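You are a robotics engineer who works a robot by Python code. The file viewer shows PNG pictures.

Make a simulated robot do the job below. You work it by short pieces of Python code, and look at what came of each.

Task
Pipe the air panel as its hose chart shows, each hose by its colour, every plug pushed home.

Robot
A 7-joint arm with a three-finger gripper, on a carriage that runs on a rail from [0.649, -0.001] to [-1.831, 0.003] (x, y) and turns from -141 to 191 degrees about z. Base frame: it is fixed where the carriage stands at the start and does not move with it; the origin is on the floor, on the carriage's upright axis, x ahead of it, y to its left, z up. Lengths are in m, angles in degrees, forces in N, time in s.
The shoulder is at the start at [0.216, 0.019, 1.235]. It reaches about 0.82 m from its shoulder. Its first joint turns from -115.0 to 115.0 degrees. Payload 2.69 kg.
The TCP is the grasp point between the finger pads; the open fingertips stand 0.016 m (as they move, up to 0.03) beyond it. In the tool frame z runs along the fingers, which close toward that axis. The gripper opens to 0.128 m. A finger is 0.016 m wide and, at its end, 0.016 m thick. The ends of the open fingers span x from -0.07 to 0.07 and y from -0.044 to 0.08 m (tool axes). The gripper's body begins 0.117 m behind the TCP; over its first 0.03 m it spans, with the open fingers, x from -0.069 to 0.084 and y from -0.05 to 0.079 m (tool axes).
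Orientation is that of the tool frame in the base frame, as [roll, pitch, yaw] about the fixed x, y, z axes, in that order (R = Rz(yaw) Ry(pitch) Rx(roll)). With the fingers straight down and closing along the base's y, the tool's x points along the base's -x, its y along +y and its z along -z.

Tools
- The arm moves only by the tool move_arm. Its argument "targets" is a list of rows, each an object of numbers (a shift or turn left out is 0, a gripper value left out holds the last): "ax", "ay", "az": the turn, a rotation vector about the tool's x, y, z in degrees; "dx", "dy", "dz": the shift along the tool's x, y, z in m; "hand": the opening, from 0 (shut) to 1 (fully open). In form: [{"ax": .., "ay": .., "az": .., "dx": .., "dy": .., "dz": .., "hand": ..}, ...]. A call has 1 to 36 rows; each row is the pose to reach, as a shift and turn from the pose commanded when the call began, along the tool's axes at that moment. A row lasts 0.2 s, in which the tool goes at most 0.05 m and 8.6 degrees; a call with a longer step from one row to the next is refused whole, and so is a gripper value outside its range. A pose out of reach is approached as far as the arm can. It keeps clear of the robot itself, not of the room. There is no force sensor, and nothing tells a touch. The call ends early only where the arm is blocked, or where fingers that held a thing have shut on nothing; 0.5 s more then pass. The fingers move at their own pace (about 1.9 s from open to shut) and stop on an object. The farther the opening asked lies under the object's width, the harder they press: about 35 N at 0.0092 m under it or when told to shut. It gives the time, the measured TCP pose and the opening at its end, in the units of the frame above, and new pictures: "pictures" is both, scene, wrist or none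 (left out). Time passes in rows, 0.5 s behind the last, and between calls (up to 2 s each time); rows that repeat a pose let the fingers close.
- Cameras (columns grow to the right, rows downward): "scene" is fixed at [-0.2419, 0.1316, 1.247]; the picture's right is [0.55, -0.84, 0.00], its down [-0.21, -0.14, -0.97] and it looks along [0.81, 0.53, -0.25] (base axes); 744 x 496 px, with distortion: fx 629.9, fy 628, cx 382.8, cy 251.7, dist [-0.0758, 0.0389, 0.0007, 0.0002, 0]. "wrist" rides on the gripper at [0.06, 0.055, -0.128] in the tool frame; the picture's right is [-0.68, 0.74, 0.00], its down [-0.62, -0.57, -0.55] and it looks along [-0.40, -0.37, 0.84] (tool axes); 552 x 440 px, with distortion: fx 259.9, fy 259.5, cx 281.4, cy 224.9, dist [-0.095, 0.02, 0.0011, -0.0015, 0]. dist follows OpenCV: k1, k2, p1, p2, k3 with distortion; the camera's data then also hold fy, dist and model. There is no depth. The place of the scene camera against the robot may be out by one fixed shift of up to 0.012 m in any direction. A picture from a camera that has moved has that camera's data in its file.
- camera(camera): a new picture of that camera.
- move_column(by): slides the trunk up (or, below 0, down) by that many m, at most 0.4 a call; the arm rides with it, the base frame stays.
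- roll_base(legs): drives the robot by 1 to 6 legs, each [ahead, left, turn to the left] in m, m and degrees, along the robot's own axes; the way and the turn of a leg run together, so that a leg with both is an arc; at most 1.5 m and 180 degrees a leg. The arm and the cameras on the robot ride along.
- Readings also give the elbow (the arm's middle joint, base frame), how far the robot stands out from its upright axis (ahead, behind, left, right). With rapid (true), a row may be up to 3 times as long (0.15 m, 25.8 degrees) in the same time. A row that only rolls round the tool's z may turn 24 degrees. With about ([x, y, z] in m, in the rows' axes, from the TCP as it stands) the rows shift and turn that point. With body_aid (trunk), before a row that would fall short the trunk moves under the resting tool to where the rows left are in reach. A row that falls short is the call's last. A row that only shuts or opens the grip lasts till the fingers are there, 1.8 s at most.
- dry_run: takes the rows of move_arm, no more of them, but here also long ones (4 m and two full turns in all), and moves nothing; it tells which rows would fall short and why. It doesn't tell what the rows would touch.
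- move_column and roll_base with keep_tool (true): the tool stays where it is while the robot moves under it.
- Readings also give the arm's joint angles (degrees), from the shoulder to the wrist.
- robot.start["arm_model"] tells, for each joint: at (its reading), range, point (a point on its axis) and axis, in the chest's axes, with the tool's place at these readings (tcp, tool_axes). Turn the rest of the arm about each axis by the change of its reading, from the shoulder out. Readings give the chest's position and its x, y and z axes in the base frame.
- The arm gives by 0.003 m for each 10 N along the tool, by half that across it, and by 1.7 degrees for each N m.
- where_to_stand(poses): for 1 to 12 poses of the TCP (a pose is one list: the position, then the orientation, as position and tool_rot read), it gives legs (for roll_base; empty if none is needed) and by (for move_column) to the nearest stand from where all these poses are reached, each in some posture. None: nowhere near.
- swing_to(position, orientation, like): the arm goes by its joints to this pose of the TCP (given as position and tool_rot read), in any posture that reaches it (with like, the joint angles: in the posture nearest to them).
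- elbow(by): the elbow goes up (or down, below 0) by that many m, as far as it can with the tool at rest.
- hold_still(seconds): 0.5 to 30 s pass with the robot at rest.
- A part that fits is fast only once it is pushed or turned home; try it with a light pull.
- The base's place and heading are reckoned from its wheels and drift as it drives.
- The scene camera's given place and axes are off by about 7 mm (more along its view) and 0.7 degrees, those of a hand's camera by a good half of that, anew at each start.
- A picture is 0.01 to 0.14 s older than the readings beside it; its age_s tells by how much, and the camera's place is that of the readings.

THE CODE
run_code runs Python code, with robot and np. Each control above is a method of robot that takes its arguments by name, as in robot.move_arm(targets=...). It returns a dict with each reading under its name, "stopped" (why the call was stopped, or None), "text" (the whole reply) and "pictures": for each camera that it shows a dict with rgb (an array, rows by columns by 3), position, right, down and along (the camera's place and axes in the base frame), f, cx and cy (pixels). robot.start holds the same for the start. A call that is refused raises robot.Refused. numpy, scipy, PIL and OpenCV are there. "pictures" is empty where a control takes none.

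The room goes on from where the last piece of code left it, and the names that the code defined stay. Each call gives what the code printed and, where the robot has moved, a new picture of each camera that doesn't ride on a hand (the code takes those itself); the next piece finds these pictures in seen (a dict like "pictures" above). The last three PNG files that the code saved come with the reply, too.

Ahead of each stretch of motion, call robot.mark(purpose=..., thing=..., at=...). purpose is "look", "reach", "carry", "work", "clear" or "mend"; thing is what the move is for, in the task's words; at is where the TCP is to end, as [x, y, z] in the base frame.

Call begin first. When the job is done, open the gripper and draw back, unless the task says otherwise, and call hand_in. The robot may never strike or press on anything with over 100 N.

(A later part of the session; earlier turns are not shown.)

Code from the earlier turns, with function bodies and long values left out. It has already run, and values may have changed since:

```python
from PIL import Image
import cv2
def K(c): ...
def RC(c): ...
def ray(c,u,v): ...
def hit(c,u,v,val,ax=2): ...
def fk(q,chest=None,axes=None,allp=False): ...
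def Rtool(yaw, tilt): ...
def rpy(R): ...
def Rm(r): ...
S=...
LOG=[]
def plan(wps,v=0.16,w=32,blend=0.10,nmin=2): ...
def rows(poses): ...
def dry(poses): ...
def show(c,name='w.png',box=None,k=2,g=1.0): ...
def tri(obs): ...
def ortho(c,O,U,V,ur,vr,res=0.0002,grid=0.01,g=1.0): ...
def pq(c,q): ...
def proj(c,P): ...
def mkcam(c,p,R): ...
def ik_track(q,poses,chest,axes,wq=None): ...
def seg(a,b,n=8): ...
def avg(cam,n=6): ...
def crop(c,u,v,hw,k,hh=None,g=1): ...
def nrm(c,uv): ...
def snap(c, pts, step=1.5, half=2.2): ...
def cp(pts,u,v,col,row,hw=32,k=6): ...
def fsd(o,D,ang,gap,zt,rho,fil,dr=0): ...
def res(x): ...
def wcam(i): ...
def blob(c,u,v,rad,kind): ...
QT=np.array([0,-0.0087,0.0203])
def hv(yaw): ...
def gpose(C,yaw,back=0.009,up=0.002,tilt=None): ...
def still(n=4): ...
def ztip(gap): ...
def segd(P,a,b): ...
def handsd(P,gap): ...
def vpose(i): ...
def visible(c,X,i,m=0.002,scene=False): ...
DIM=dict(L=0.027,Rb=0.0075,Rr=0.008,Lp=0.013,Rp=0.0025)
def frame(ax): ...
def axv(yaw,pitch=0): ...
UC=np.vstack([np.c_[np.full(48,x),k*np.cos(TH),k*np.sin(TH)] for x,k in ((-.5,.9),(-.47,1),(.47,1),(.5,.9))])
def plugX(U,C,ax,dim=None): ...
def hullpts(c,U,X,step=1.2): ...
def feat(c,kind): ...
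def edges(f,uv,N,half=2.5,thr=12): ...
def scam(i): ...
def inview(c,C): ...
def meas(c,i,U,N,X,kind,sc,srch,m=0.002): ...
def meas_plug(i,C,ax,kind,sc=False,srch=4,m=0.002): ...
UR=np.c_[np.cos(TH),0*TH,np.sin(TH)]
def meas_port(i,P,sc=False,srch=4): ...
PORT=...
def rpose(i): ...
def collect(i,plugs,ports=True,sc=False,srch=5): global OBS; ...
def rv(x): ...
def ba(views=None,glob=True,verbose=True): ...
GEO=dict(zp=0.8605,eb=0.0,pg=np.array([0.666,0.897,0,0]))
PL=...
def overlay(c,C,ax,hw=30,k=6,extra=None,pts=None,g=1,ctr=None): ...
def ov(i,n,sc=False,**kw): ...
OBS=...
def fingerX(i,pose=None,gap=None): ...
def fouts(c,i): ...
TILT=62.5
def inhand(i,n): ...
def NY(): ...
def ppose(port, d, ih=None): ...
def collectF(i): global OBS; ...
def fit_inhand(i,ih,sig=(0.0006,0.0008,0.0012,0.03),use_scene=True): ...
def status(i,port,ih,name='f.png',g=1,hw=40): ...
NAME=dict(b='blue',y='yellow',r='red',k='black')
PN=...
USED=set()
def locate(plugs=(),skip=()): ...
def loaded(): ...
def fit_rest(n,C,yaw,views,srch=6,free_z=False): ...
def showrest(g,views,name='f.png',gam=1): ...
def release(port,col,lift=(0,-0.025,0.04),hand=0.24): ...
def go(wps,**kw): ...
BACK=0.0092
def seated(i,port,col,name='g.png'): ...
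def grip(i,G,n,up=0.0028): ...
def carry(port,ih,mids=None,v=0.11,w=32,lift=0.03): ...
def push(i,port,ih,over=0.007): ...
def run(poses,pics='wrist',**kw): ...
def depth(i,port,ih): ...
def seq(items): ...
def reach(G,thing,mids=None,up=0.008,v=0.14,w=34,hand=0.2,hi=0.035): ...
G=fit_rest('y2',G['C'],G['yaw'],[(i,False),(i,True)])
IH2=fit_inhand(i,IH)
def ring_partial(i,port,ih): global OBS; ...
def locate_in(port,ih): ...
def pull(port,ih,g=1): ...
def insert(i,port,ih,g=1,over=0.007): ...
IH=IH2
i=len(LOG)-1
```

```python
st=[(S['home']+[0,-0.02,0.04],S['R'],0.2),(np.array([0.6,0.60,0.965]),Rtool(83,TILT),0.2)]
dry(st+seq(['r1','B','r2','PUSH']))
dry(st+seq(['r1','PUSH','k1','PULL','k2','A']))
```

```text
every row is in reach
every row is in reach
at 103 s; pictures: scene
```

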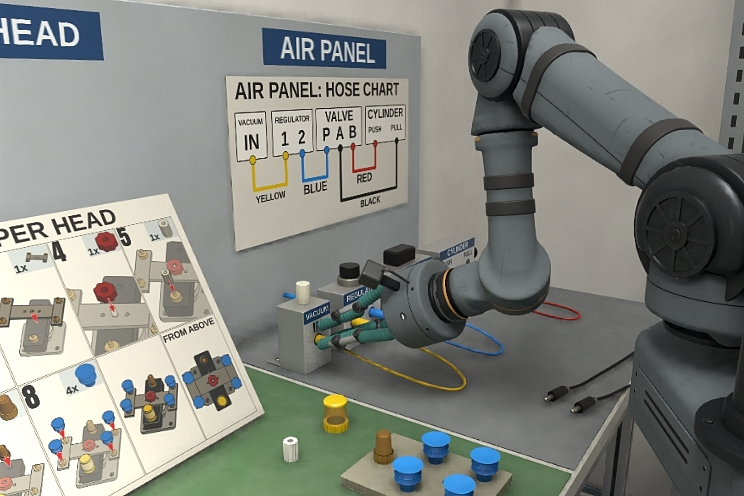

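```python
r=release('IN','y',lift=(0,-0.022,0.04));i=locate();seated(i,'IN','y')
G=PL['r1'];r=reach(G,'red hose plug',v=0.17,up=0.009,hand=0.215,hi=0.045)
i=locate();G=fit_rest('r1',G['C'],G['yaw'],[(i,False),(1,True),(7,False)]);PL['r2']=fit_rest('r2',PL['r2']['C'],PL['r2']['yaw'],[(i,False),(1,True),(2,False),(7,False)]);showrest(G,[(i,False),(i,True)]);show(wcam(i))
```

```text
#28 t 104.0 stop None pos [0.4002, 0.6082, 0.9546] err mm [ 0.6  0.1 -0.7] rot [ 0.21  0.3  -0.03] gap 0.0311 q [-93.5, 68.0, 46.9, 140.2, 123.9, 82.4, -117.6] chest [0.2967, -0.0007, 1.1437]
no wrist features
no wrist features
28 -cmd [ 0.5 -0.3  0.1] [ 0.28  0.22 -0.1 ] -cam [-0.9  1.1 -0.1] [ 0.  0. -0.] -tcp [-0.1 -0.3  0.8]
{}
28s:F 0.10
#29 t 107.5 stop None pos [0.821, 0.5791, 0.8813] err mm [-0.1 -0.3 -1.9] rot [0.17 0.27 0.2 ] gap 0.0281 q [-41.8, 48.0, 68.9, 89.8, 99.1, 60.1, -84.1] chest [0.2968, -0.0005, 1.1437]
29 -cmd [ 0.2 -1.3 -0.2] [ 0.17  0.19 -0.03] -cam [-0.   0.   0.5] [ 0.02 -0.05 -0.06] -tcp [ 0.3 -1.   1.6]
{}
29:PUSH 0.09 29:PULL 0.08 29s:F 0.19
r1 C [0.8258 0.6011 0.8571] yaw 78.2 pitch 0.0 moved [-0.9 -0.8] rms 0.52 [53, 32, 55]
r2 C [0.8661 0.5931 0.8571] yaw 75.2 pitch -0.0 moved [ 0. -0.] rms 0.49 [32, 45]
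at 108 s; pictures: scene, g.png, f.png, w.png
```

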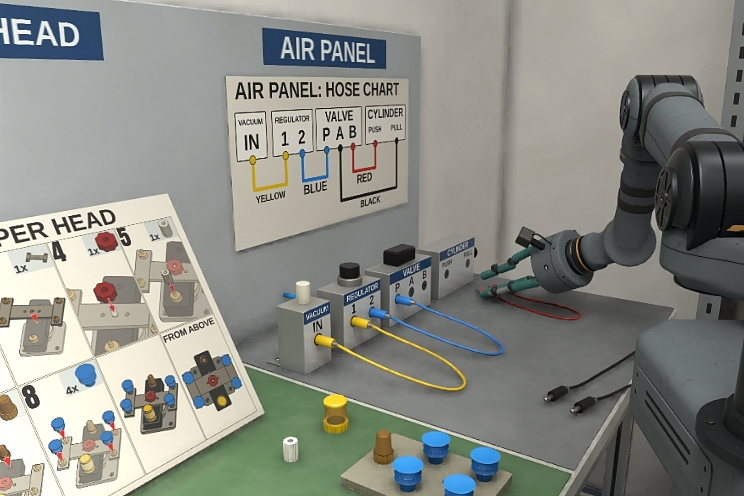

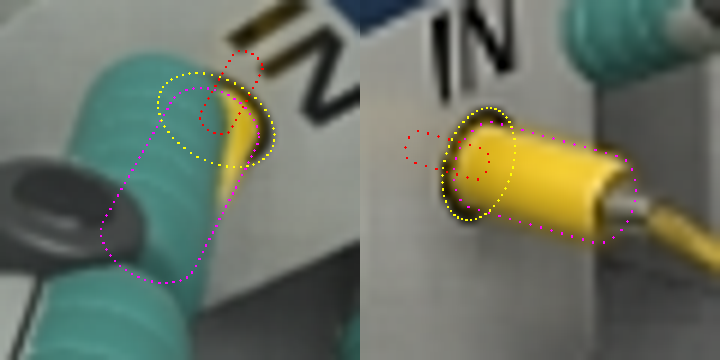

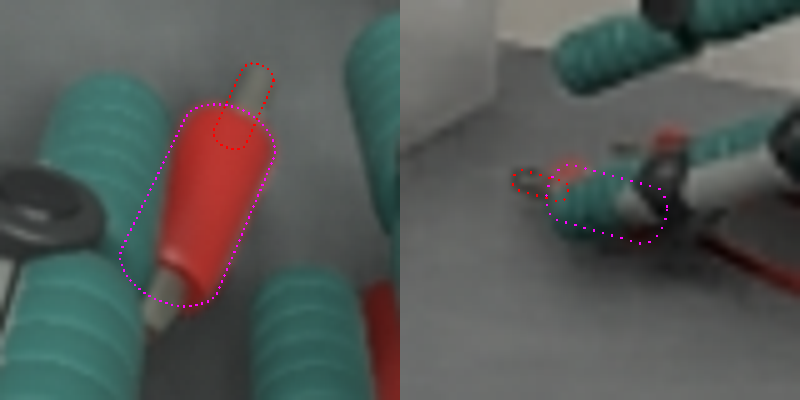

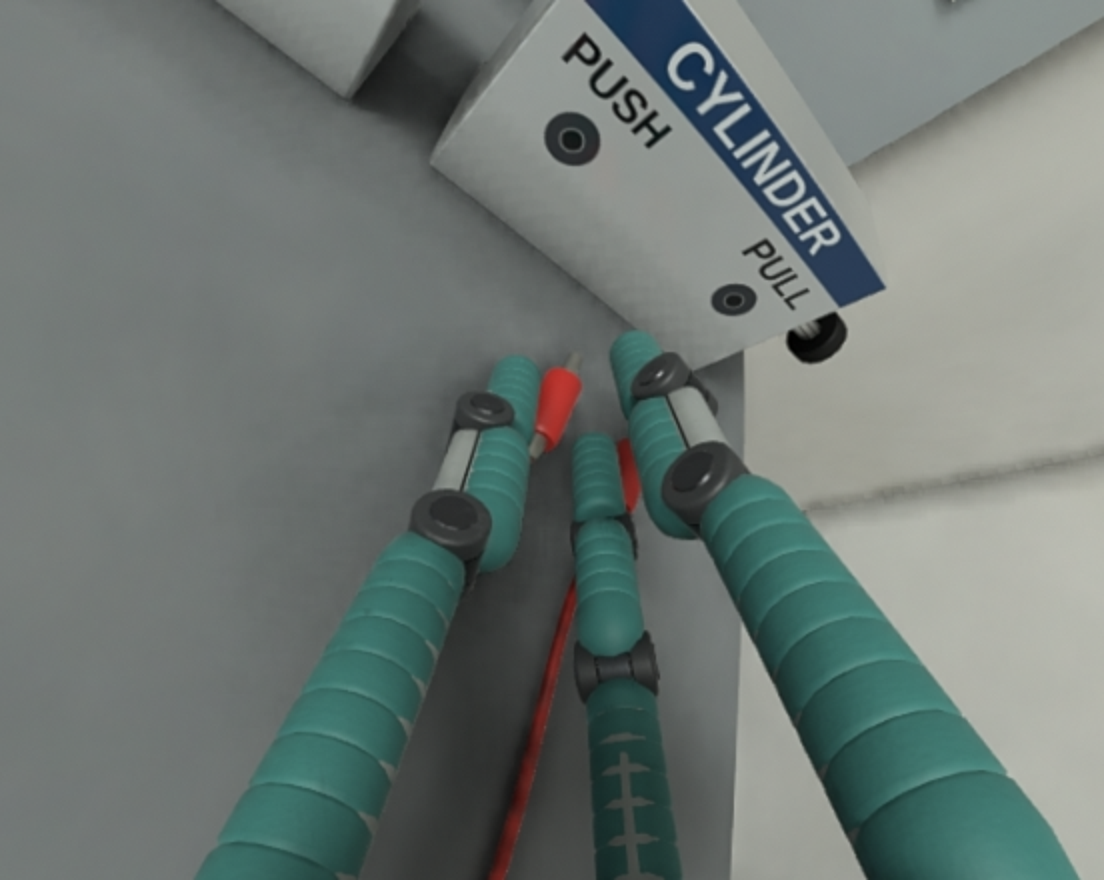

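```python
PL['r1']=G
for j in (2,6,7,29): collect(j,['r1','r2'],[])
collect(1,['r1','r2'],[],sc=True)
ba(verbose=0);print(PL['r1'],PL['r2'],GEO,DIM,{n:PORT[n].round(4) for n in ('A','B','PUSH','PULL')})
G=fit_rest('r1',PL['r1']['C'],PL['r1']['yaw'],[(i,False)])
assert abs(G['yaw']-PL['r1']['yaw'])<2.5
G['yaw']=(G['yaw']+PL['r1']['yaw'])/2
IH,IH2=grip(i,G,'r1',up=0.0022)
assert 0.012<S['last']['finger_gap']<0.02
r=carry('B',IH2);i=locate();IH2=fit_inhand(i,IH);status(i,'B',IH2)
```

```text
{'C': array([0.8255, 0.6015, 0.8571]), 'yaw': np.float64(77.61930408766185), 'pitch': np.float64(4.156223538874757e-05)} {'C': array([0.8651, 0.5929, 0.8571]), 'yaw': np.float64(74.45481628281614), 'pitch': np.float64(-3.1331240602284826e-06)} {'zp': np.float64(0.857088340066731), 'eb': np.float64(-0.003757470684086551), 'pg': array([ 0.6686,  0.8948, -0.0019,  0.0002]), 'dzt': np.float64(0.0008765393115309621), 'ef': np.float64(-0.0033069148036009447)} {'L': np.float64(0.026704909980751913), 'Rb': np.float64(0.006988006807382633), 'Rr': np.float64(0.009018145352882086), 'Lp': 0.013, 'Rp': 0.0025} {'A': array([0.6556, 0.6686, 0.8948]), 'B': array([0.7007, 0.6685, 0.8948]), 'PUSH': array([0.7862, 0.6683, 0.8948]), 'PULL': array([0.876 , 0.6681, 0.8949])}
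r1 C [0.8254 0.6013 0.8571] yaw 78.0 pitch 0.0 moved [-0.1 -0.2] rms 0.3 [52]
off [ 0.7 -0.3 -0.9] step [-1.2 -0.6 -5.9]
#30 t 108.3 stop None pos [0.8219, 0.5776, 0.877] err mm [ 2.  -1.3 -0.3] rot [ 0.47 -0.21 -0.4 ] gap 0.0162 q [-40.8, 47.5, 70.0, 88.7, 97.4, 61.0, -84.5] chest [0.2964, -0.0008, 1.1437]
30 -cmd [ 2.1 -2.   0.3] [ 0.29  0.   -0.38] -cam [-0.2 -0.5 -0.2] [ 0.01 -0.02 -0.03] -tcp [ 0.1 -0.8  0.6]
{}
30:PUSH 0.06 30:PULL 0.06 30s:F 0.18
{'C': array([ 0.002 , -0.007 ,  0.0313]), 'ax': array([0.0066, 0.4573, 0.8893]), 'n': 'r1'} gap 0.0162
inhand shift(ax,left,up) [-0.54 -1.84  0.47] yaw,pitch [-1.5  0.3] [40, 9] rms 0.57
#31 t 112.4 stop None pos [0.7011, 0.6093, 0.9158] err mm [0.5 0.1 0.2] rot [-0.04 -0.2  -0.22] gap 0.0162 q [-48.7, 49.8, 60.2, 102.2, 90.5, 65.0, -88.9] chest [0.2968, -0.0007, 1.1437]
31 -cmd [ 0.4 -0.5  0.1] [-0.14 -0.14 -0.39] -cam [-0.  -0.2  1.2] [-0.   -0.01 -0.01] -tcp [-0.1 -0.6 -0.2]
{}
31:A 0.06 31:B 0.27 31s:F 0.13
inhand shift(ax,left,up) [-0.26 -1.94  0.29] yaw,pitch [-1.6 -0.1] [38, 14] rms 0.56
front-port [  0.4 -22.2   0.2] tip-port [ 0.5 -9.2  0. ] ax [ 0.01   1.    -0.011] finger1 to face 25.4
at 114 s; pictures: scene, f.png
```

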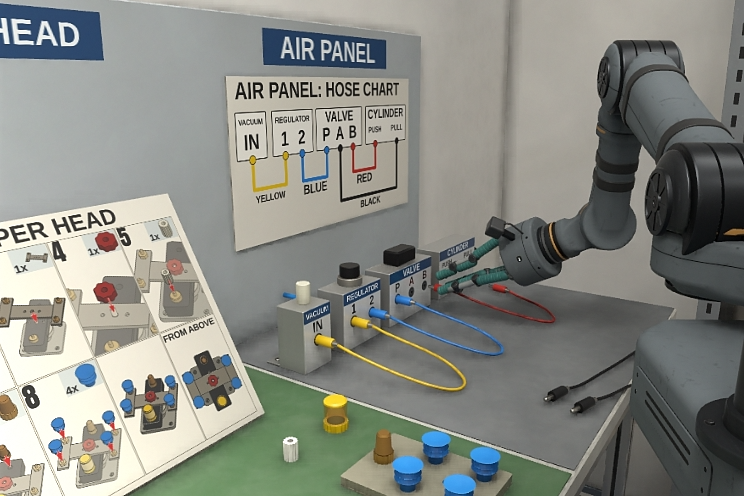

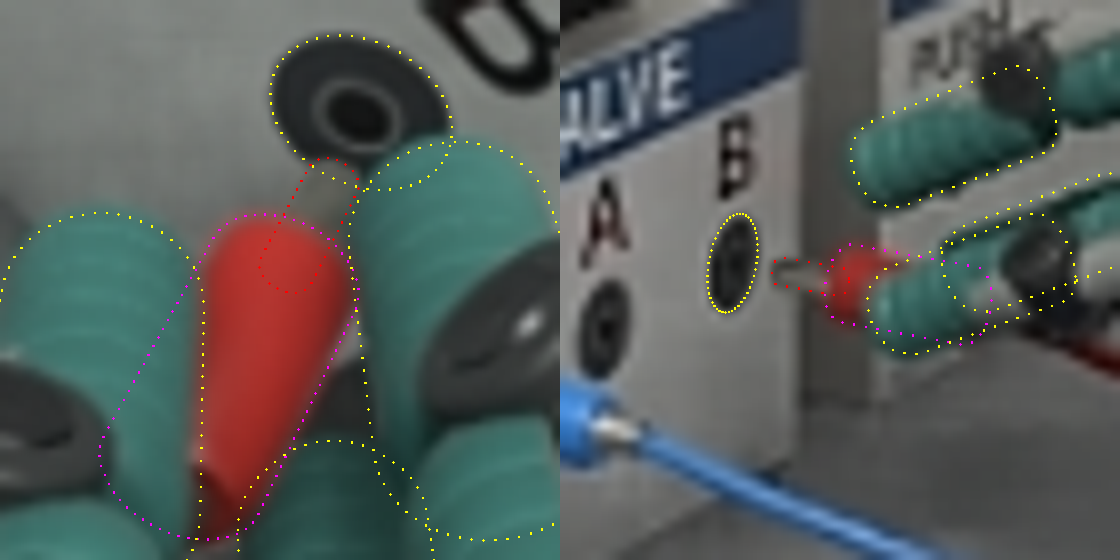

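```python
IH['C'][0]=0.0001;IH=fit_inhand(i,IH);status(i,'B',IH)
print(insert(i,'B',IH));i=len(LOG)-1
G=fit_rest('r2',PL['r2']['C'],PL['r2']['yaw'],[(i,True)]);fit_rest('r2',PL['r2']['C'],PL['r2']['yaw'],[(1,True)]);showrest(PL['r2'],[(1,True),(i,True),(i,False)],'h.png')
```

```text
inhand shift(ax,left,up) [-0.17 -0.2   0.15] yaw,pitch [-1.3  0.2] [32, 14] rms 0.38
front-port [  0.4 -22.1   0.2] tip-port [ 0.5 -9.1  0.1] ax [ 0.005  1.    -0.005] finger1 to face 25.4
#32 t 116.1 stop None pos [0.7007, 0.6318, 0.9142] err mm [ 0.7 -6.5 -1.6] rot [-0.24  0.3  -0.11] gap 0.016 q [-48.5, 46.3, 61.4, 98.1, 92.0, 62.5, -84.4] chest [0.2956, -0.0013, 1.144]
32 -cmd [ 0.9 -6.9 -0.2] [-0.25  0.34 -0.23] -cam [-0.4  0.1  1. ] [ 0.02  0.04 -0.04] -tcp [ 0.2 -0.3  1.4]
{}
32:A 0.08 32s:F 0.13 32:B 0.09
inhand shift(ax,left,up) [-0.01  0.24  0.25] yaw,pitch [0.4 0.4] [32, 12] rms 0.36
front-port [-0.4  0.6  0.5] tip-port [-0.5 13.6  0.5] ax [-0.006  1.    -0.   ] finger1 to face 2.7
#33 t 118.3 stop None pos [0.7004, 0.6316, 0.9139] err mm [ 0.4  2.3 -1.9] rot [ 0.16  0.1  -0.32] gap 0.016 q [-48.9, 47.2, 61.5, 98.7, 92.4, 63.5, -85.9] chest [0.2974, 0.0004, 1.1431]
33 -cmd [ 0.6  1.9 -0.7] [ 0.36  0.21 -0.46] -cam [-1.2  0.2  0.7] [ 0.01  0.03 -0.02] -tcp [ 0.2 -0.4  1.3]
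{}
33:A 0.07 33s:F 0.14 33:B 0.09
inhand shift(ax,left,up) [-0.12  0.26  0.31] yaw,pitch [0.4 0.4] [32, 13] rms 0.41
front-port [-0.5  0.4  0.5] tip-port [-0.5 13.4  0.6] ax [-0.001  1.     0.01 ] finger1 to face 3.0
(np.float64(0.0005579318088901804), np.float64(0.0004412110745839013))
r2 not seen
r2 C [0.8673 0.5947 0.8571] yaw 62.4 pitch -0.0 moved [2.2 1.8] rms 0.38 [31]
at 120 s; pictures: scene, f.png, g.png, h.png
```

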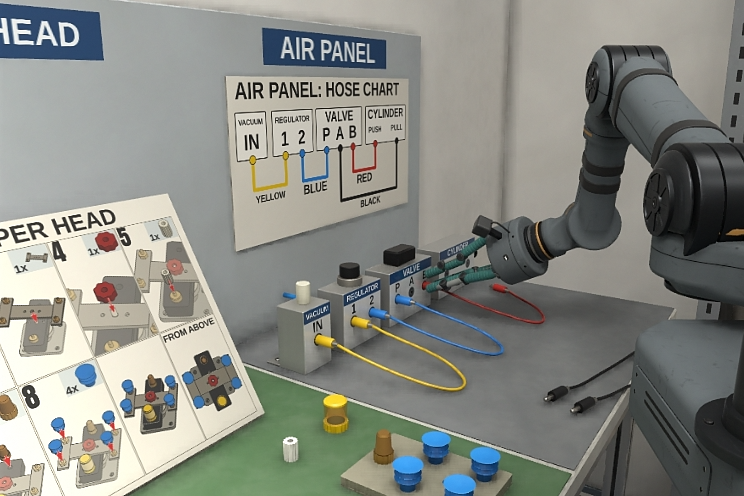

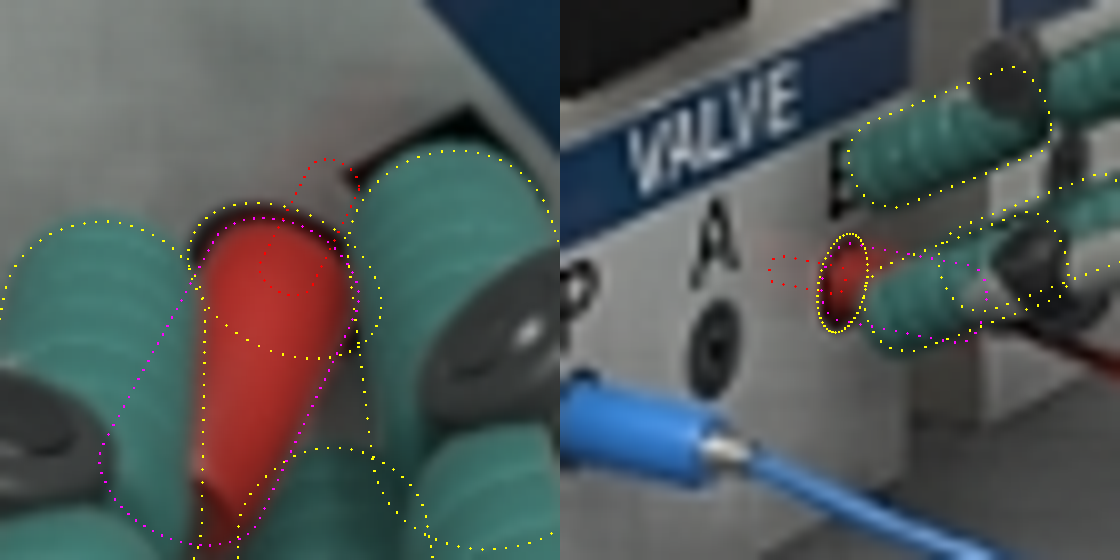

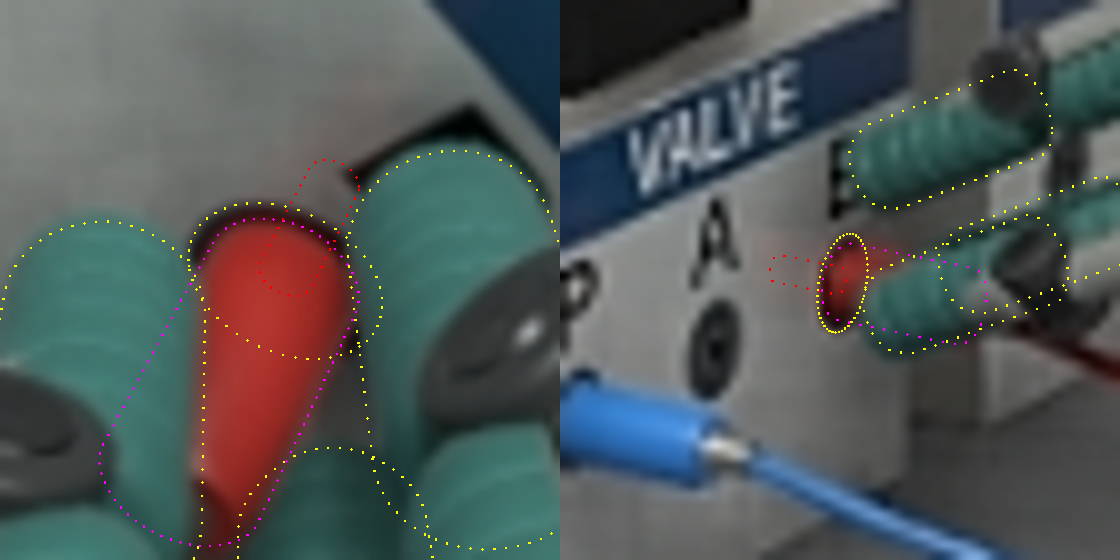

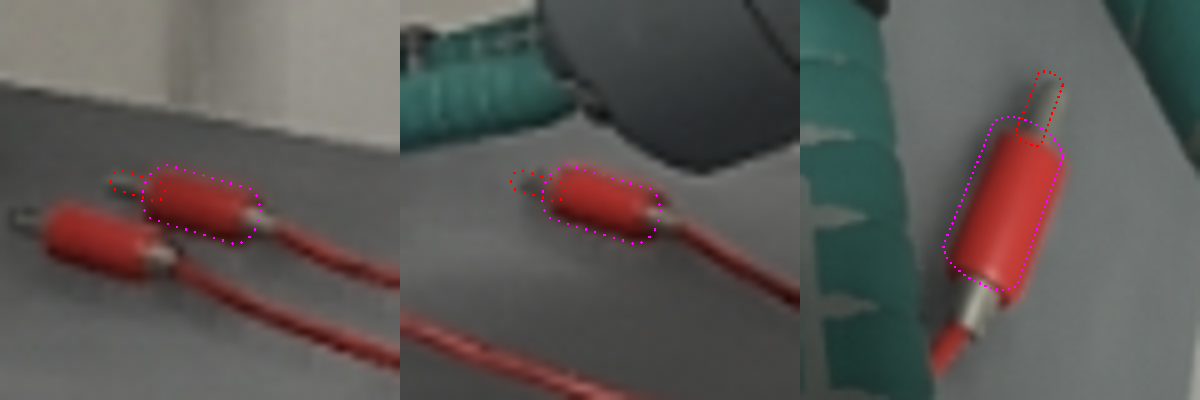

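```python
G=fit_rest('r2',PL['r2']['C'],PL['r2']['yaw'],[(33,False),(32,False),(31,False)])
r=release('B','r',lift=(0,-0.022,0.032));i=locate();seated(i,'B','r')
G=fit_rest('r2',G['C'],G['yaw'],[(33,False),(32,False),(31,False),(i,False),(i,True)])
r=reach(G,'second red hose plug',v=0.13,up=0.008,hand=0.21,hi=0.04)
i=locate();G=fit_rest('r2',G['C'],G['yaw'],[(i,False)]);showrest(G,[(i,False),(i,True),(33,False)]);show(wcam(i))
```

```text
r2 C [0.8671 0.5913 0.8571] yaw 75.1 pitch -0.0 moved [ 2.  -1.6] rms 0.23 [66, 66, 63]
#34 t 121.2 stop None pos [0.7012, 0.6071, 0.9489] err mm [ 1.2 -2.2  1.1] rot [-0.04 -0.2  -0.32] gap 0.0312 q [-48.7, 49.8, 54.4, 105.0, 89.0, 63.8, -85.1] chest [0.296, -0.0012, 1.1445]
34 -cmd [ 0.9 -1.8 -0.4] [-0.06 -0.16 -0.56] -cam [-0.8  0.2  0.3] [-0.01  0.   -0.  ] -tcp [-0.3  0.4 -1.5]
{}
34:A 0.08 34s:F 0.10
r2 C [0.8671 0.5913 0.8571] yaw 75.0 pitch -0.0 moved [0. 0.] rms 0.28 [67, 67, 63, 28]
#35 t 123.5 stop None pos [0.8616, 0.5689, 0.8807] err mm [ 0.5 -0.  -1.5] rot [ 0.39 -0.1   0.06] gap 0.0272 q [-36.8, 44.8, 71.4, 82.8, 95.7, 58.4, -78.4] chest [0.2958, -0.0011, 1.1445]
35 -cmd [ 0.8 -1.2 -1.7] [ 0.3  -0.08 -0.03] -cam [-0.6 -0.8 -0.2] [-0.07 -0.    0.01] -tcp [ 0.3 -1.2 -0.3]
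{}
35:PUSH 0.06 35:PULL 0.07 35s:F 0.17
r2 C [0.867  0.5922 0.8571] yaw 74.2 pitch 0.0 moved [-0.   0.9] rms 0.29 [57]
at 123 s; pictures: scene, g.png, f.png, w.png
```

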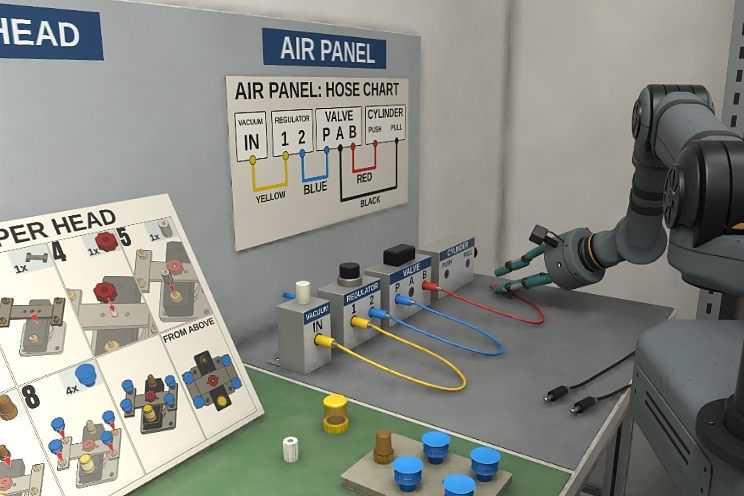

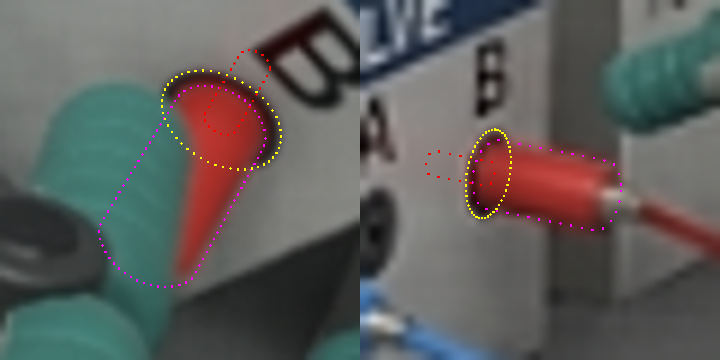

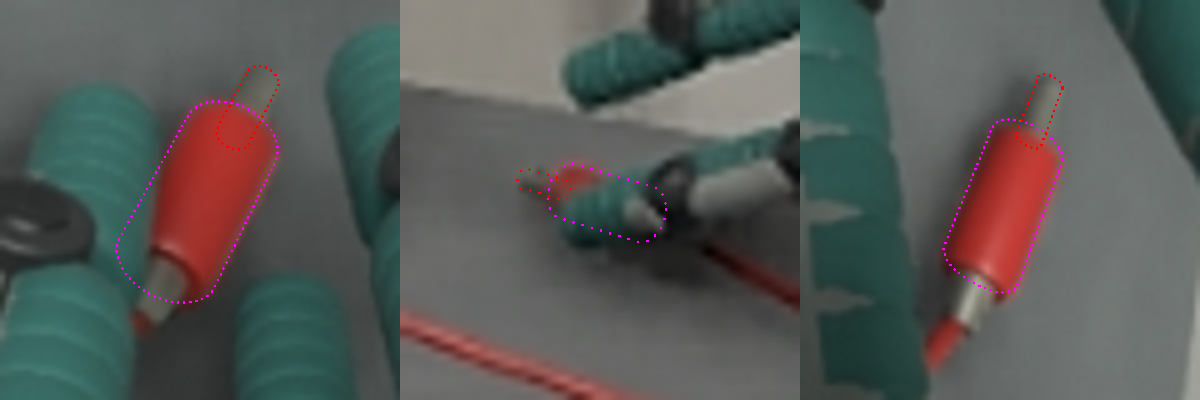

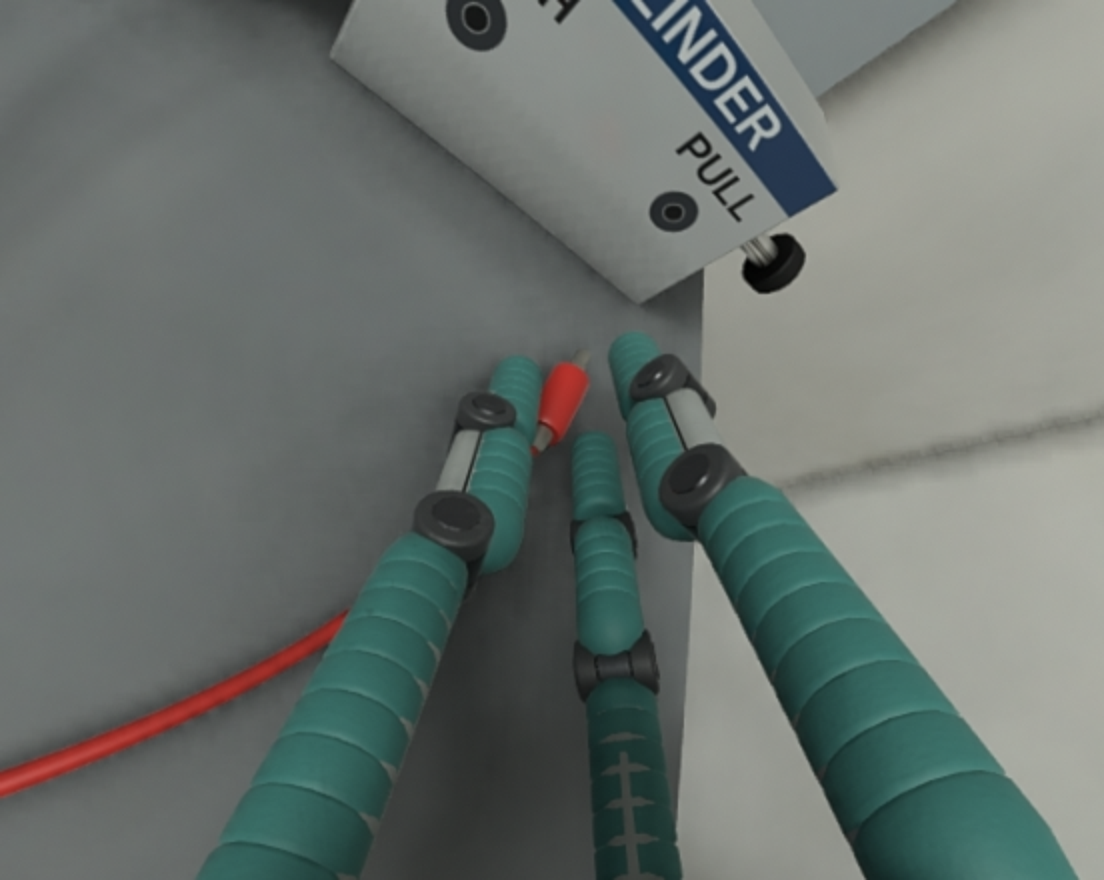

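```python
def grip(i,G,n,up=0.0024,k=1.0):
    p,R=gpose(G['C'],G['yaw'],BACK,up);pe,Re=vpose(i);off=((pe+Re@QT)-(S['p']+S['R']@QT))*k;print('off',(off*1e3).round(1),'step',((p-off-S['p'])*1e3).round(1))
    r=run([(p-off,R,0.0)])
    j=locate();pj,Rj=vpose(j);ih=dict(C=Rj.T@(G['C']-pj),ax=Rj.T@axv(G['yaw'],G.get('pitch',0)),n=n);print(ih,'gap',r['finger_gap'])
    ih['C'][0]=0.0001
    return ih,fit_inhand(j,ih)
G['yaw']=74.6;G['C'][1]-=0.0003
IH,IH2=grip(i,G,'r2',up=0.002)
assert 0.012<S['last']['finger_gap']<0.02
r=carry('PUSH',IH2);i=locate();IH2=fit_inhand(i,IH);status(i,'PUSH',IH2)
```

```text
off [ 0.8 -1.1 -1.7] step [-1.   1.7 -4.3]
#36 t 124.2 stop None pos [0.8624, 0.5683, 0.8778] err mm [ 2.3 -2.3 -0.1] rot [ 0.22  0.04 -0.4 ] gap 0.0161 q [-37.5, 45.3, 71.7, 82.9, 97.3, 57.9, -78.9] chest [0.2957, -0.0014, 1.1445]
36 -cmd [ 1.6 -1.8 -0.2] [ 0.17  0.01 -0.55] -cam [-0.3 -0.2  0.8] [-0.01  0.   -0.03] -tcp [-0.7  0.5 -0.1]
{}
36:PULL 0.07 36s:F 0.14
{'C': array([ 0.0011, -0.0074,  0.0305]), 'ax': array([0.0097, 0.4592, 0.8883]), 'n': 'r2'} gap 0.0161
inhand shift(ax,left,up) [ 0.72 -0.05  0.15] yaw,pitch [-3.3  0.9] [30, 9] rms 0.64
#37 t 127.9 stop None pos [0.7864, 0.6077, 0.9138] err mm [ 0.  -1.2 -2.3] rot [-0.04  0.1  -0.21] gap 0.0161 q [-34.0, 37.0, 65.9, 83.5, 78.1, 62.8, -71.7] chest [0.296, -0.0011, 1.1445]
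37 -cmd [ 0.4 -2.2 -0.8] [-0.01  0.04 -0.33] -cam [-0.5 -1.   0.9] [ 0.01 -0.02  0.05] -tcp [ 0.4 -1.   1.6]
{}
37:A 0.07 37:PUSH 0.09 37s:F 0.17
inhand shift(ax,left,up) [ 1.48 -0.17 -0.3 ] yaw,pitch [-4.  -0.2] [32, 13] rms 0.49
front-port [  0.5 -23.4  -1.1] tip-port [  0.8 -10.4  -1.3] ax [ 0.021  1.    -0.02 ] finger1 to face 27.2
at 129 s; pictures: scene, f.png
```

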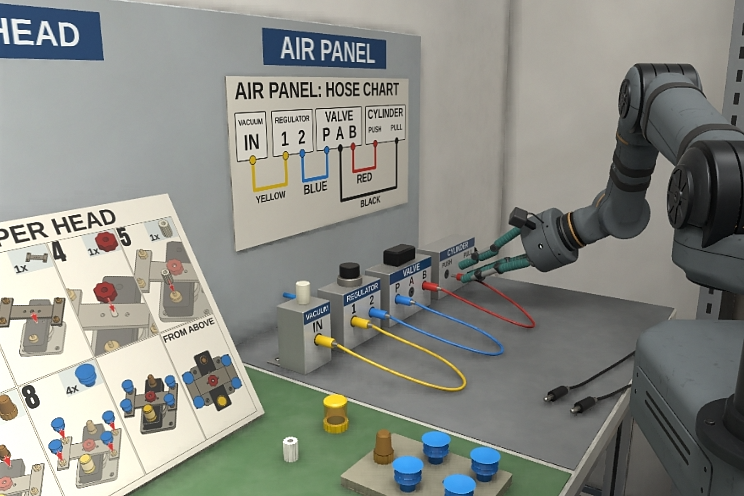

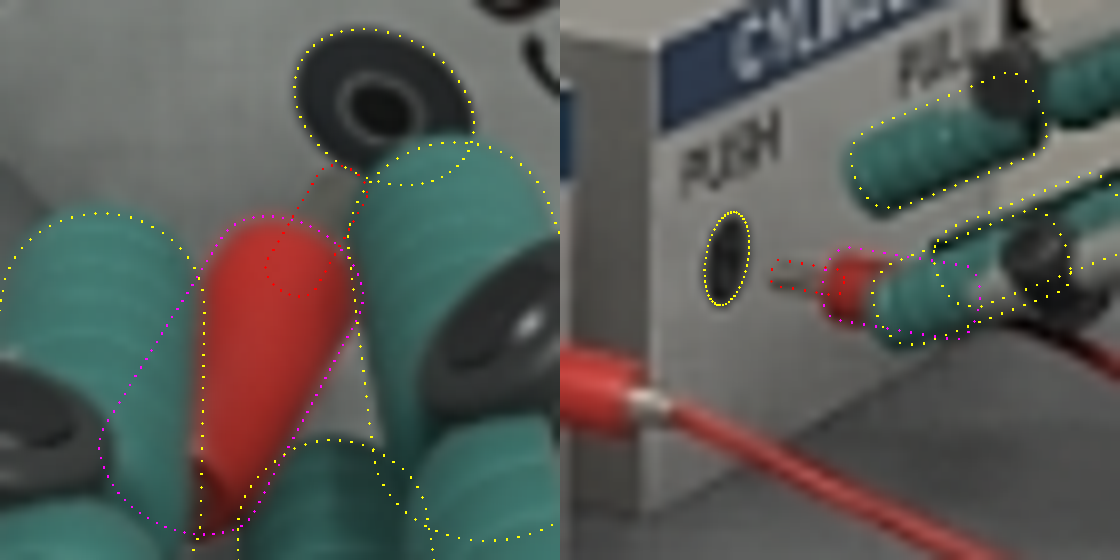

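```python
still(12);collect(i,[],['A','PUSH']);collectF(i);ba([i],False)
IH2=fit_inhand(i,IH2)
def zoom(i,ih,port,name='f.png'):
    p,R=vpose(i);C=p+R@ih['C'];ax=R@ih['ax'];ims=[];raw=[]
    for c,h,k in ((wcam(i),20,12),(scam(i),15,16)):
        ctr=C+ax*0.02;u,v=proj(c,ctr)[0].round().astype(int);a=c['rgb'].astype(float);pa=a[v-h:v+h,u-h:u+h];lo,hi=np.percentile(pa,3),np.percentile(pa,90)
        c=dict(c);c['rgb']=np.clip((a-lo)/(hi-lo)*230,0,255).astype(np.uint8)
        ims.append(overlay(c,C,ax,hw=h,k=k,extra=np.vstack([fouts(c,i),PORT[port]+UR*DIM['Rr']]),ctr=ctr));raw.append(crop(c,u,v,h,k))
    Image.fromarray(np.vstack([np.hstack(ims),np.hstack(raw)])).save(name)
status(i,'PUSH',IH2);zoom(i,IH2,'PUSH')
```

```text
37 -cmd [ 0.5 -2.2 -0.8] [-0.    0.04 -0.33] -cam [-0.5 -1.   0.9] [ 0.01 -0.02  0.06] -tcp [ 0.4 -1.   1.5]
{}
37:A 0.07 37:PUSH 0.10 37s:F 0.18
inhand shift(ax,left,up) [ 0.26  0.01 -0.12] yaw,pitch [-0.3 -0.3] [32, 13] rms 0.27
front-port [  0.7 -23.1  -1.3] tip-port [  1.  -10.2  -1.6] ax [ 0.027  0.999 -0.025] finger1 to face 27.2
at 136 s; pictures: f.png
```

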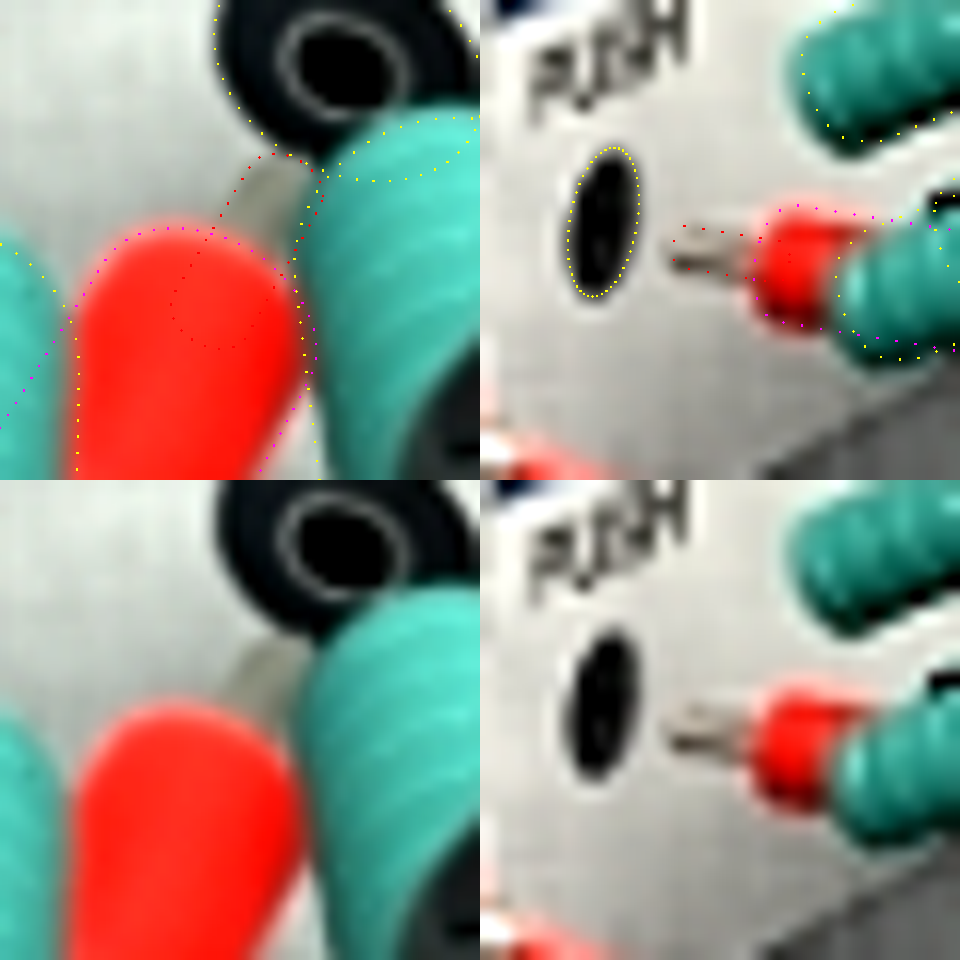

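```python
IH=IH2;print(insert(i,'PUSH',IH));i=len(LOG)-1
```

```text
#38 t 138.7 stop None pos [0.787, 0.6315, 0.9165] err mm [ 1.7 -7.5 -1.6] rot [-0.44  0.08 -0.21] gap 0.0162 q [-33.7, 33.5, 67.0, 78.9, 78.6, 59.9, -66.2] chest [0.2955, -0.0017, 1.1441]
38 -cmd [ 1.7 -8.3 -0.4] [-0.51  0.23 -0.25] -cam [-0.2 -1.1  0.4] [ 0.02  0.07 -0.02] -tcp [-0.  -0.8  1.1]
{}
38:A 0.09 38s:F 0.20 38:PUSH 0.09
inhand shift(ax,left,up) [-0.26  0.04  0.3 ] yaw,pitch [ 2.4 -0.4] [33, 12] rms 0.37
front-port [-0.2  0.4  0.8] tip-port [-0.4 13.4  0.3] ax [-0.016  0.999 -0.04 ] finger1 to face 3.1
#39 t 141.0 stop None pos [0.7868, 0.6313, 0.916] err mm [ 1.5  1.3 -2.1] rot [ 0.06  0.1  -0.51] gap 0.0162 q [-34.2, 34.5, 67.0, 79.8, 79.5, 60.8, -68.2] chest [0.2956, -0.0004, 1.1444]
39 -cmd [ 1.4  0.4 -1. ] [ 0.1   0.02 -0.51] -cam [-0.7 -0.9  0.6] [0.03 0.03 0.02] -tcp [-0.2 -0.8  1.1]
{}
39:A 0.09 39s:F 0.15 39:PUSH 0.09
inhand shift(ax,left,up) [-0.28  0.06  0.34] yaw,pitch [ 2.3 -0.4] [33, 13] rms 0.43
front-port [-0.3  0.4  0.7] tip-port [-0.4 13.4  0.3] ax [-0.01  1.   -0.03] finger1 to face 3.4
(np.float64(0.00042161236827901636), np.float64(0.0003703290185308454))
at 142 s; pictures: scene, f.png, g.png
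```

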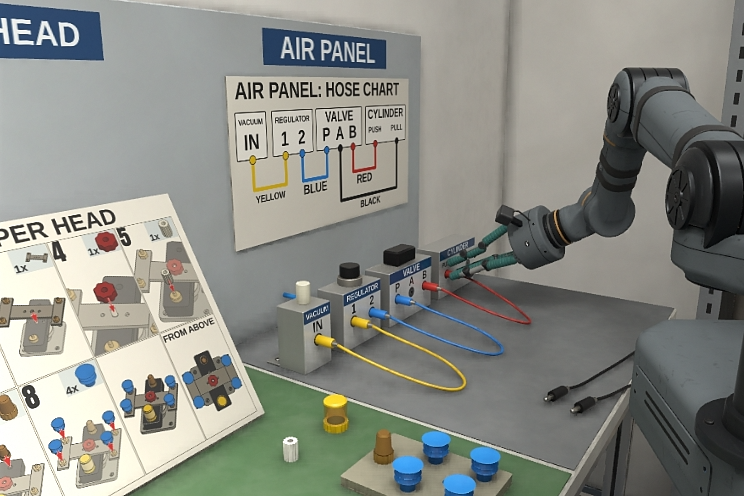

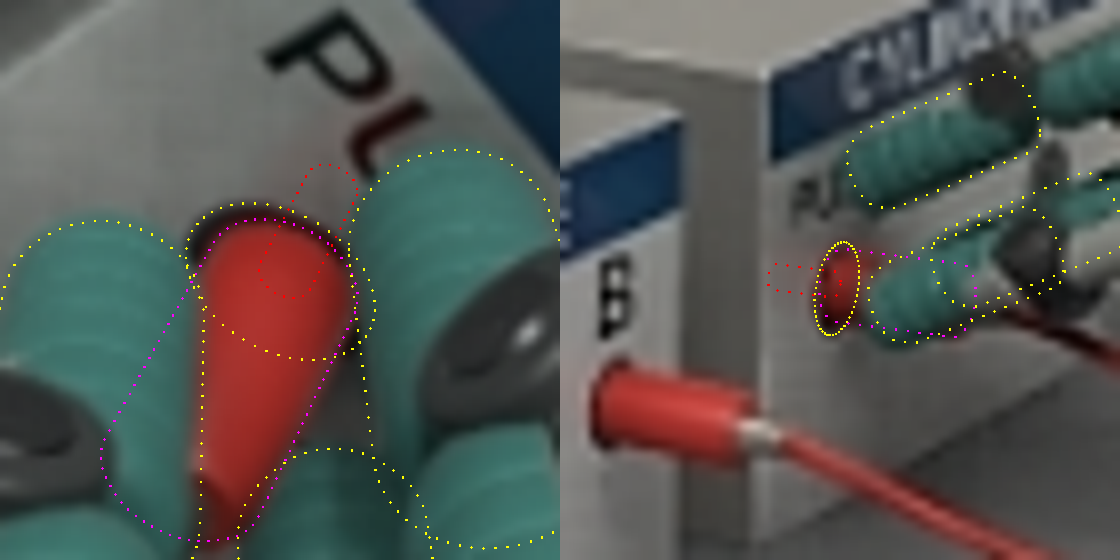

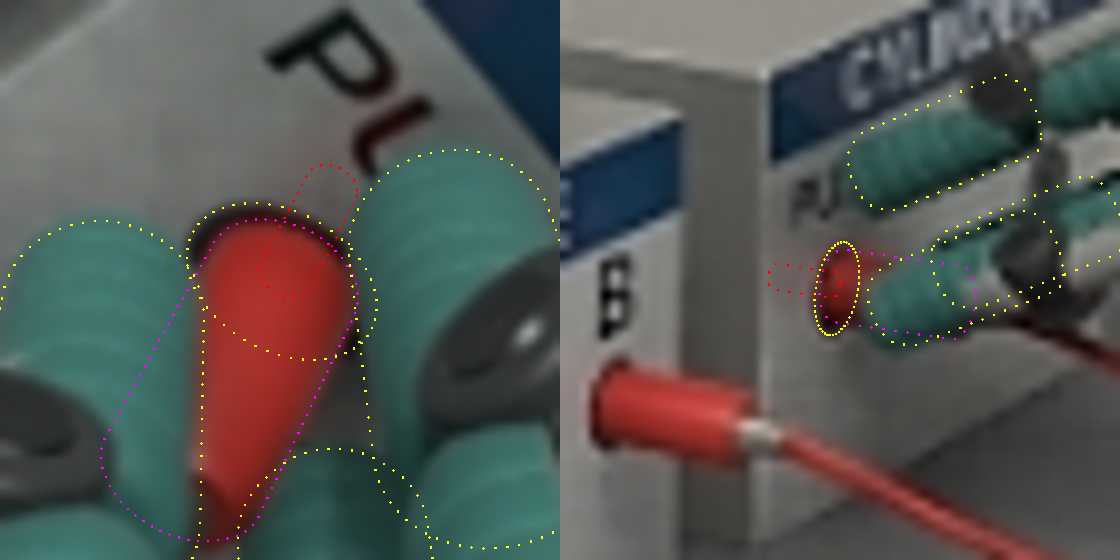

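```python
K1=fit_rest('k1',PL['k1']['C'],PL['k1']['yaw'],[(0,False),(1,False),(3,False),(11,False),(12,False),(39,True)],srch=1)
K2=fit_rest('k2',PL['k2']['C'],PL['k2']['yaw'],[(0,False),(39,True)],srch=1)
o_=lambda g,c,h,k:overlay(c,g['C'],axv(g['yaw']),hw=h,k=k,g=0.6)
Image.fromarray(np.vstack([np.hstack([o_(K1,wcam(0),20,9),o_(K1,wcam(3),45,4),o_(K1,wcam(11),45,4),o_(K1,scam(39),20,9)]),np.hstack([o_(K2,wcam(0),20,9),o_(K2,wcam(3),45,4),o_(K2,wcam(11),45,4),o_(K2,scam(39),20,9)])])).save('f.png')
IH=dict(C=np.array([0.0001,-0.0074,0.0308]),ax=np.array([0,0.459,0.888]),n='k1')
dry([(S['home']+[0,-0.022,0.04],S['R'],0.2)]+seq(['k1','PULL','k2','A']))
```

```text
k1 C [0.4998 0.3526 0.8571] yaw 162.8 pitch 0.0 moved [0.9 0.7] rms 0.51 [33, 35, 45, 49, 47, 45]
k2 C [0.4872 0.3132 0.8571] yaw 161.2 pitch -0.0 moved [-0.1  0. ] rms 0.32 [48, 45]
every row is in reach
at 145 s; pictures: scene, f.png
```

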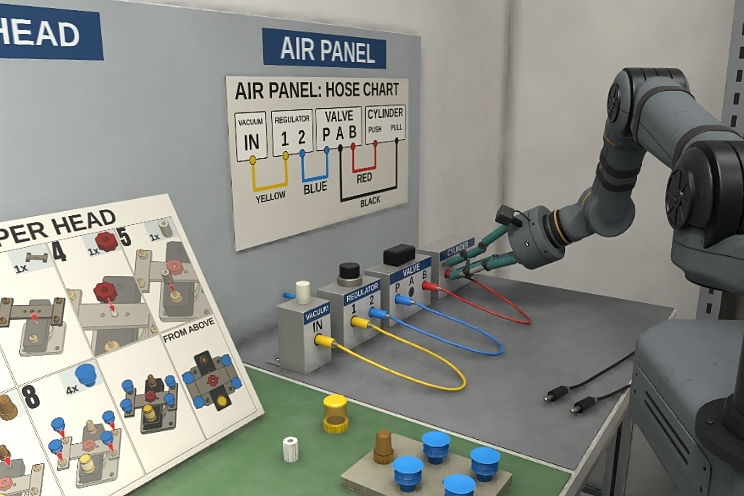

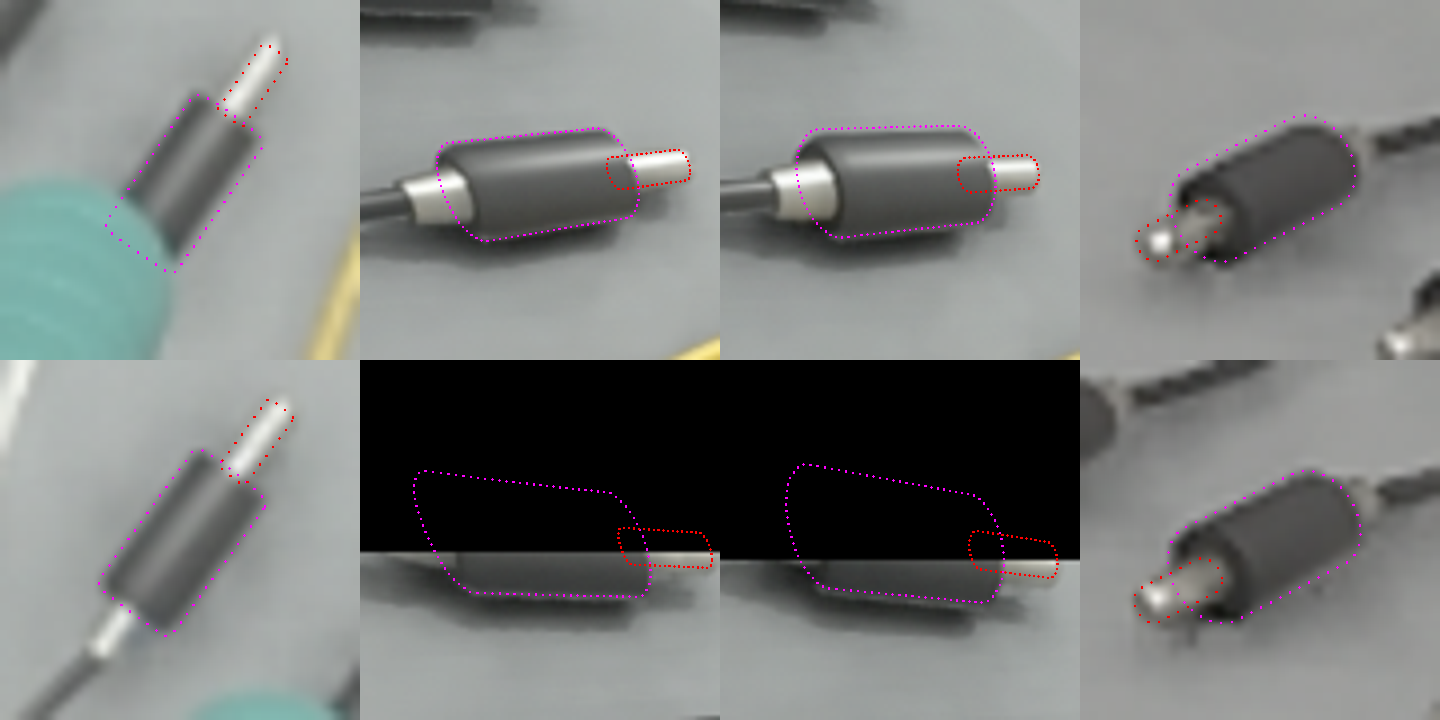

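```python
r=release('PUSH','r',lift=(0,-0.024,0.04));i=locate();seated(i,'PUSH','r')
G=K1;G['yaw']=162.4;r=reach(G,'black hose plug',v=0.16,up=0.008,hand=0.205,hi=0.04)
i=locate();G=fit_rest('k1',G['C'],G['yaw'],[(i,False)],srch=3);g2=fit_rest('k2',K2['C'],K2['yaw'],[(i,False)],srch=3);showrest(G,[(i,False),(i,True),(11,False)],gam=0.6);show(wcam(i))
```

```text
#40 t 146.1 stop None pos [0.7851, 0.6061, 0.9563] err mm [-0.2 -1.9 -1.8] rot [ 0.06 -0.1  -0.01] gap 0.0312 q [-34.1, 37.1, 59.2, 86.8, 75.5, 62.8, -67.7] chest [0.2951, -0.0009, 1.1444]
40 -cmd [-0.3 -2.  -1.2] [ 0.1  -0.12 -0.05] -cam [-0.9 -0.6  1.3] [-0.04 -0.01  0.07] -tcp [-0.1 -0.1  0.6]
{}
40:A 0.06 40s:F 0.15
#41 t 149.4 stop None pos [0.5219, 0.3454, 0.882] err mm [-0.  -0.2 -0.2] rot [ 0.06  0.51 -0.1 ] gap 0.028 q [-21.2, 30.2, 64.4, 109.5, 14.0, 80.2, -108.7] chest [0.2954, -0.0009, 1.1444]
no wrist features
no wrist features
41 -cmd [ 0.1  0.  -0.2] [ 0.15  0.43 -0.25] -cam [-0.2 -0.4  0.5] [0. 0. 0.] -tcp [0.1 0.2 0. ]
{}
41s:F 0.07
k1 C [0.5001 0.3525 0.8571] yaw 162.5 pitch 0.0 moved [ 0.3 -0.1] rms 0.16 [53]
k2 C [0.4879 0.3136 0.8571] yaw 161.0 pitch 0.0 moved [0.6 0.4] rms 0.24 [76]
at 149 s; pictures: scene, g.png, f.png, w.png
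```

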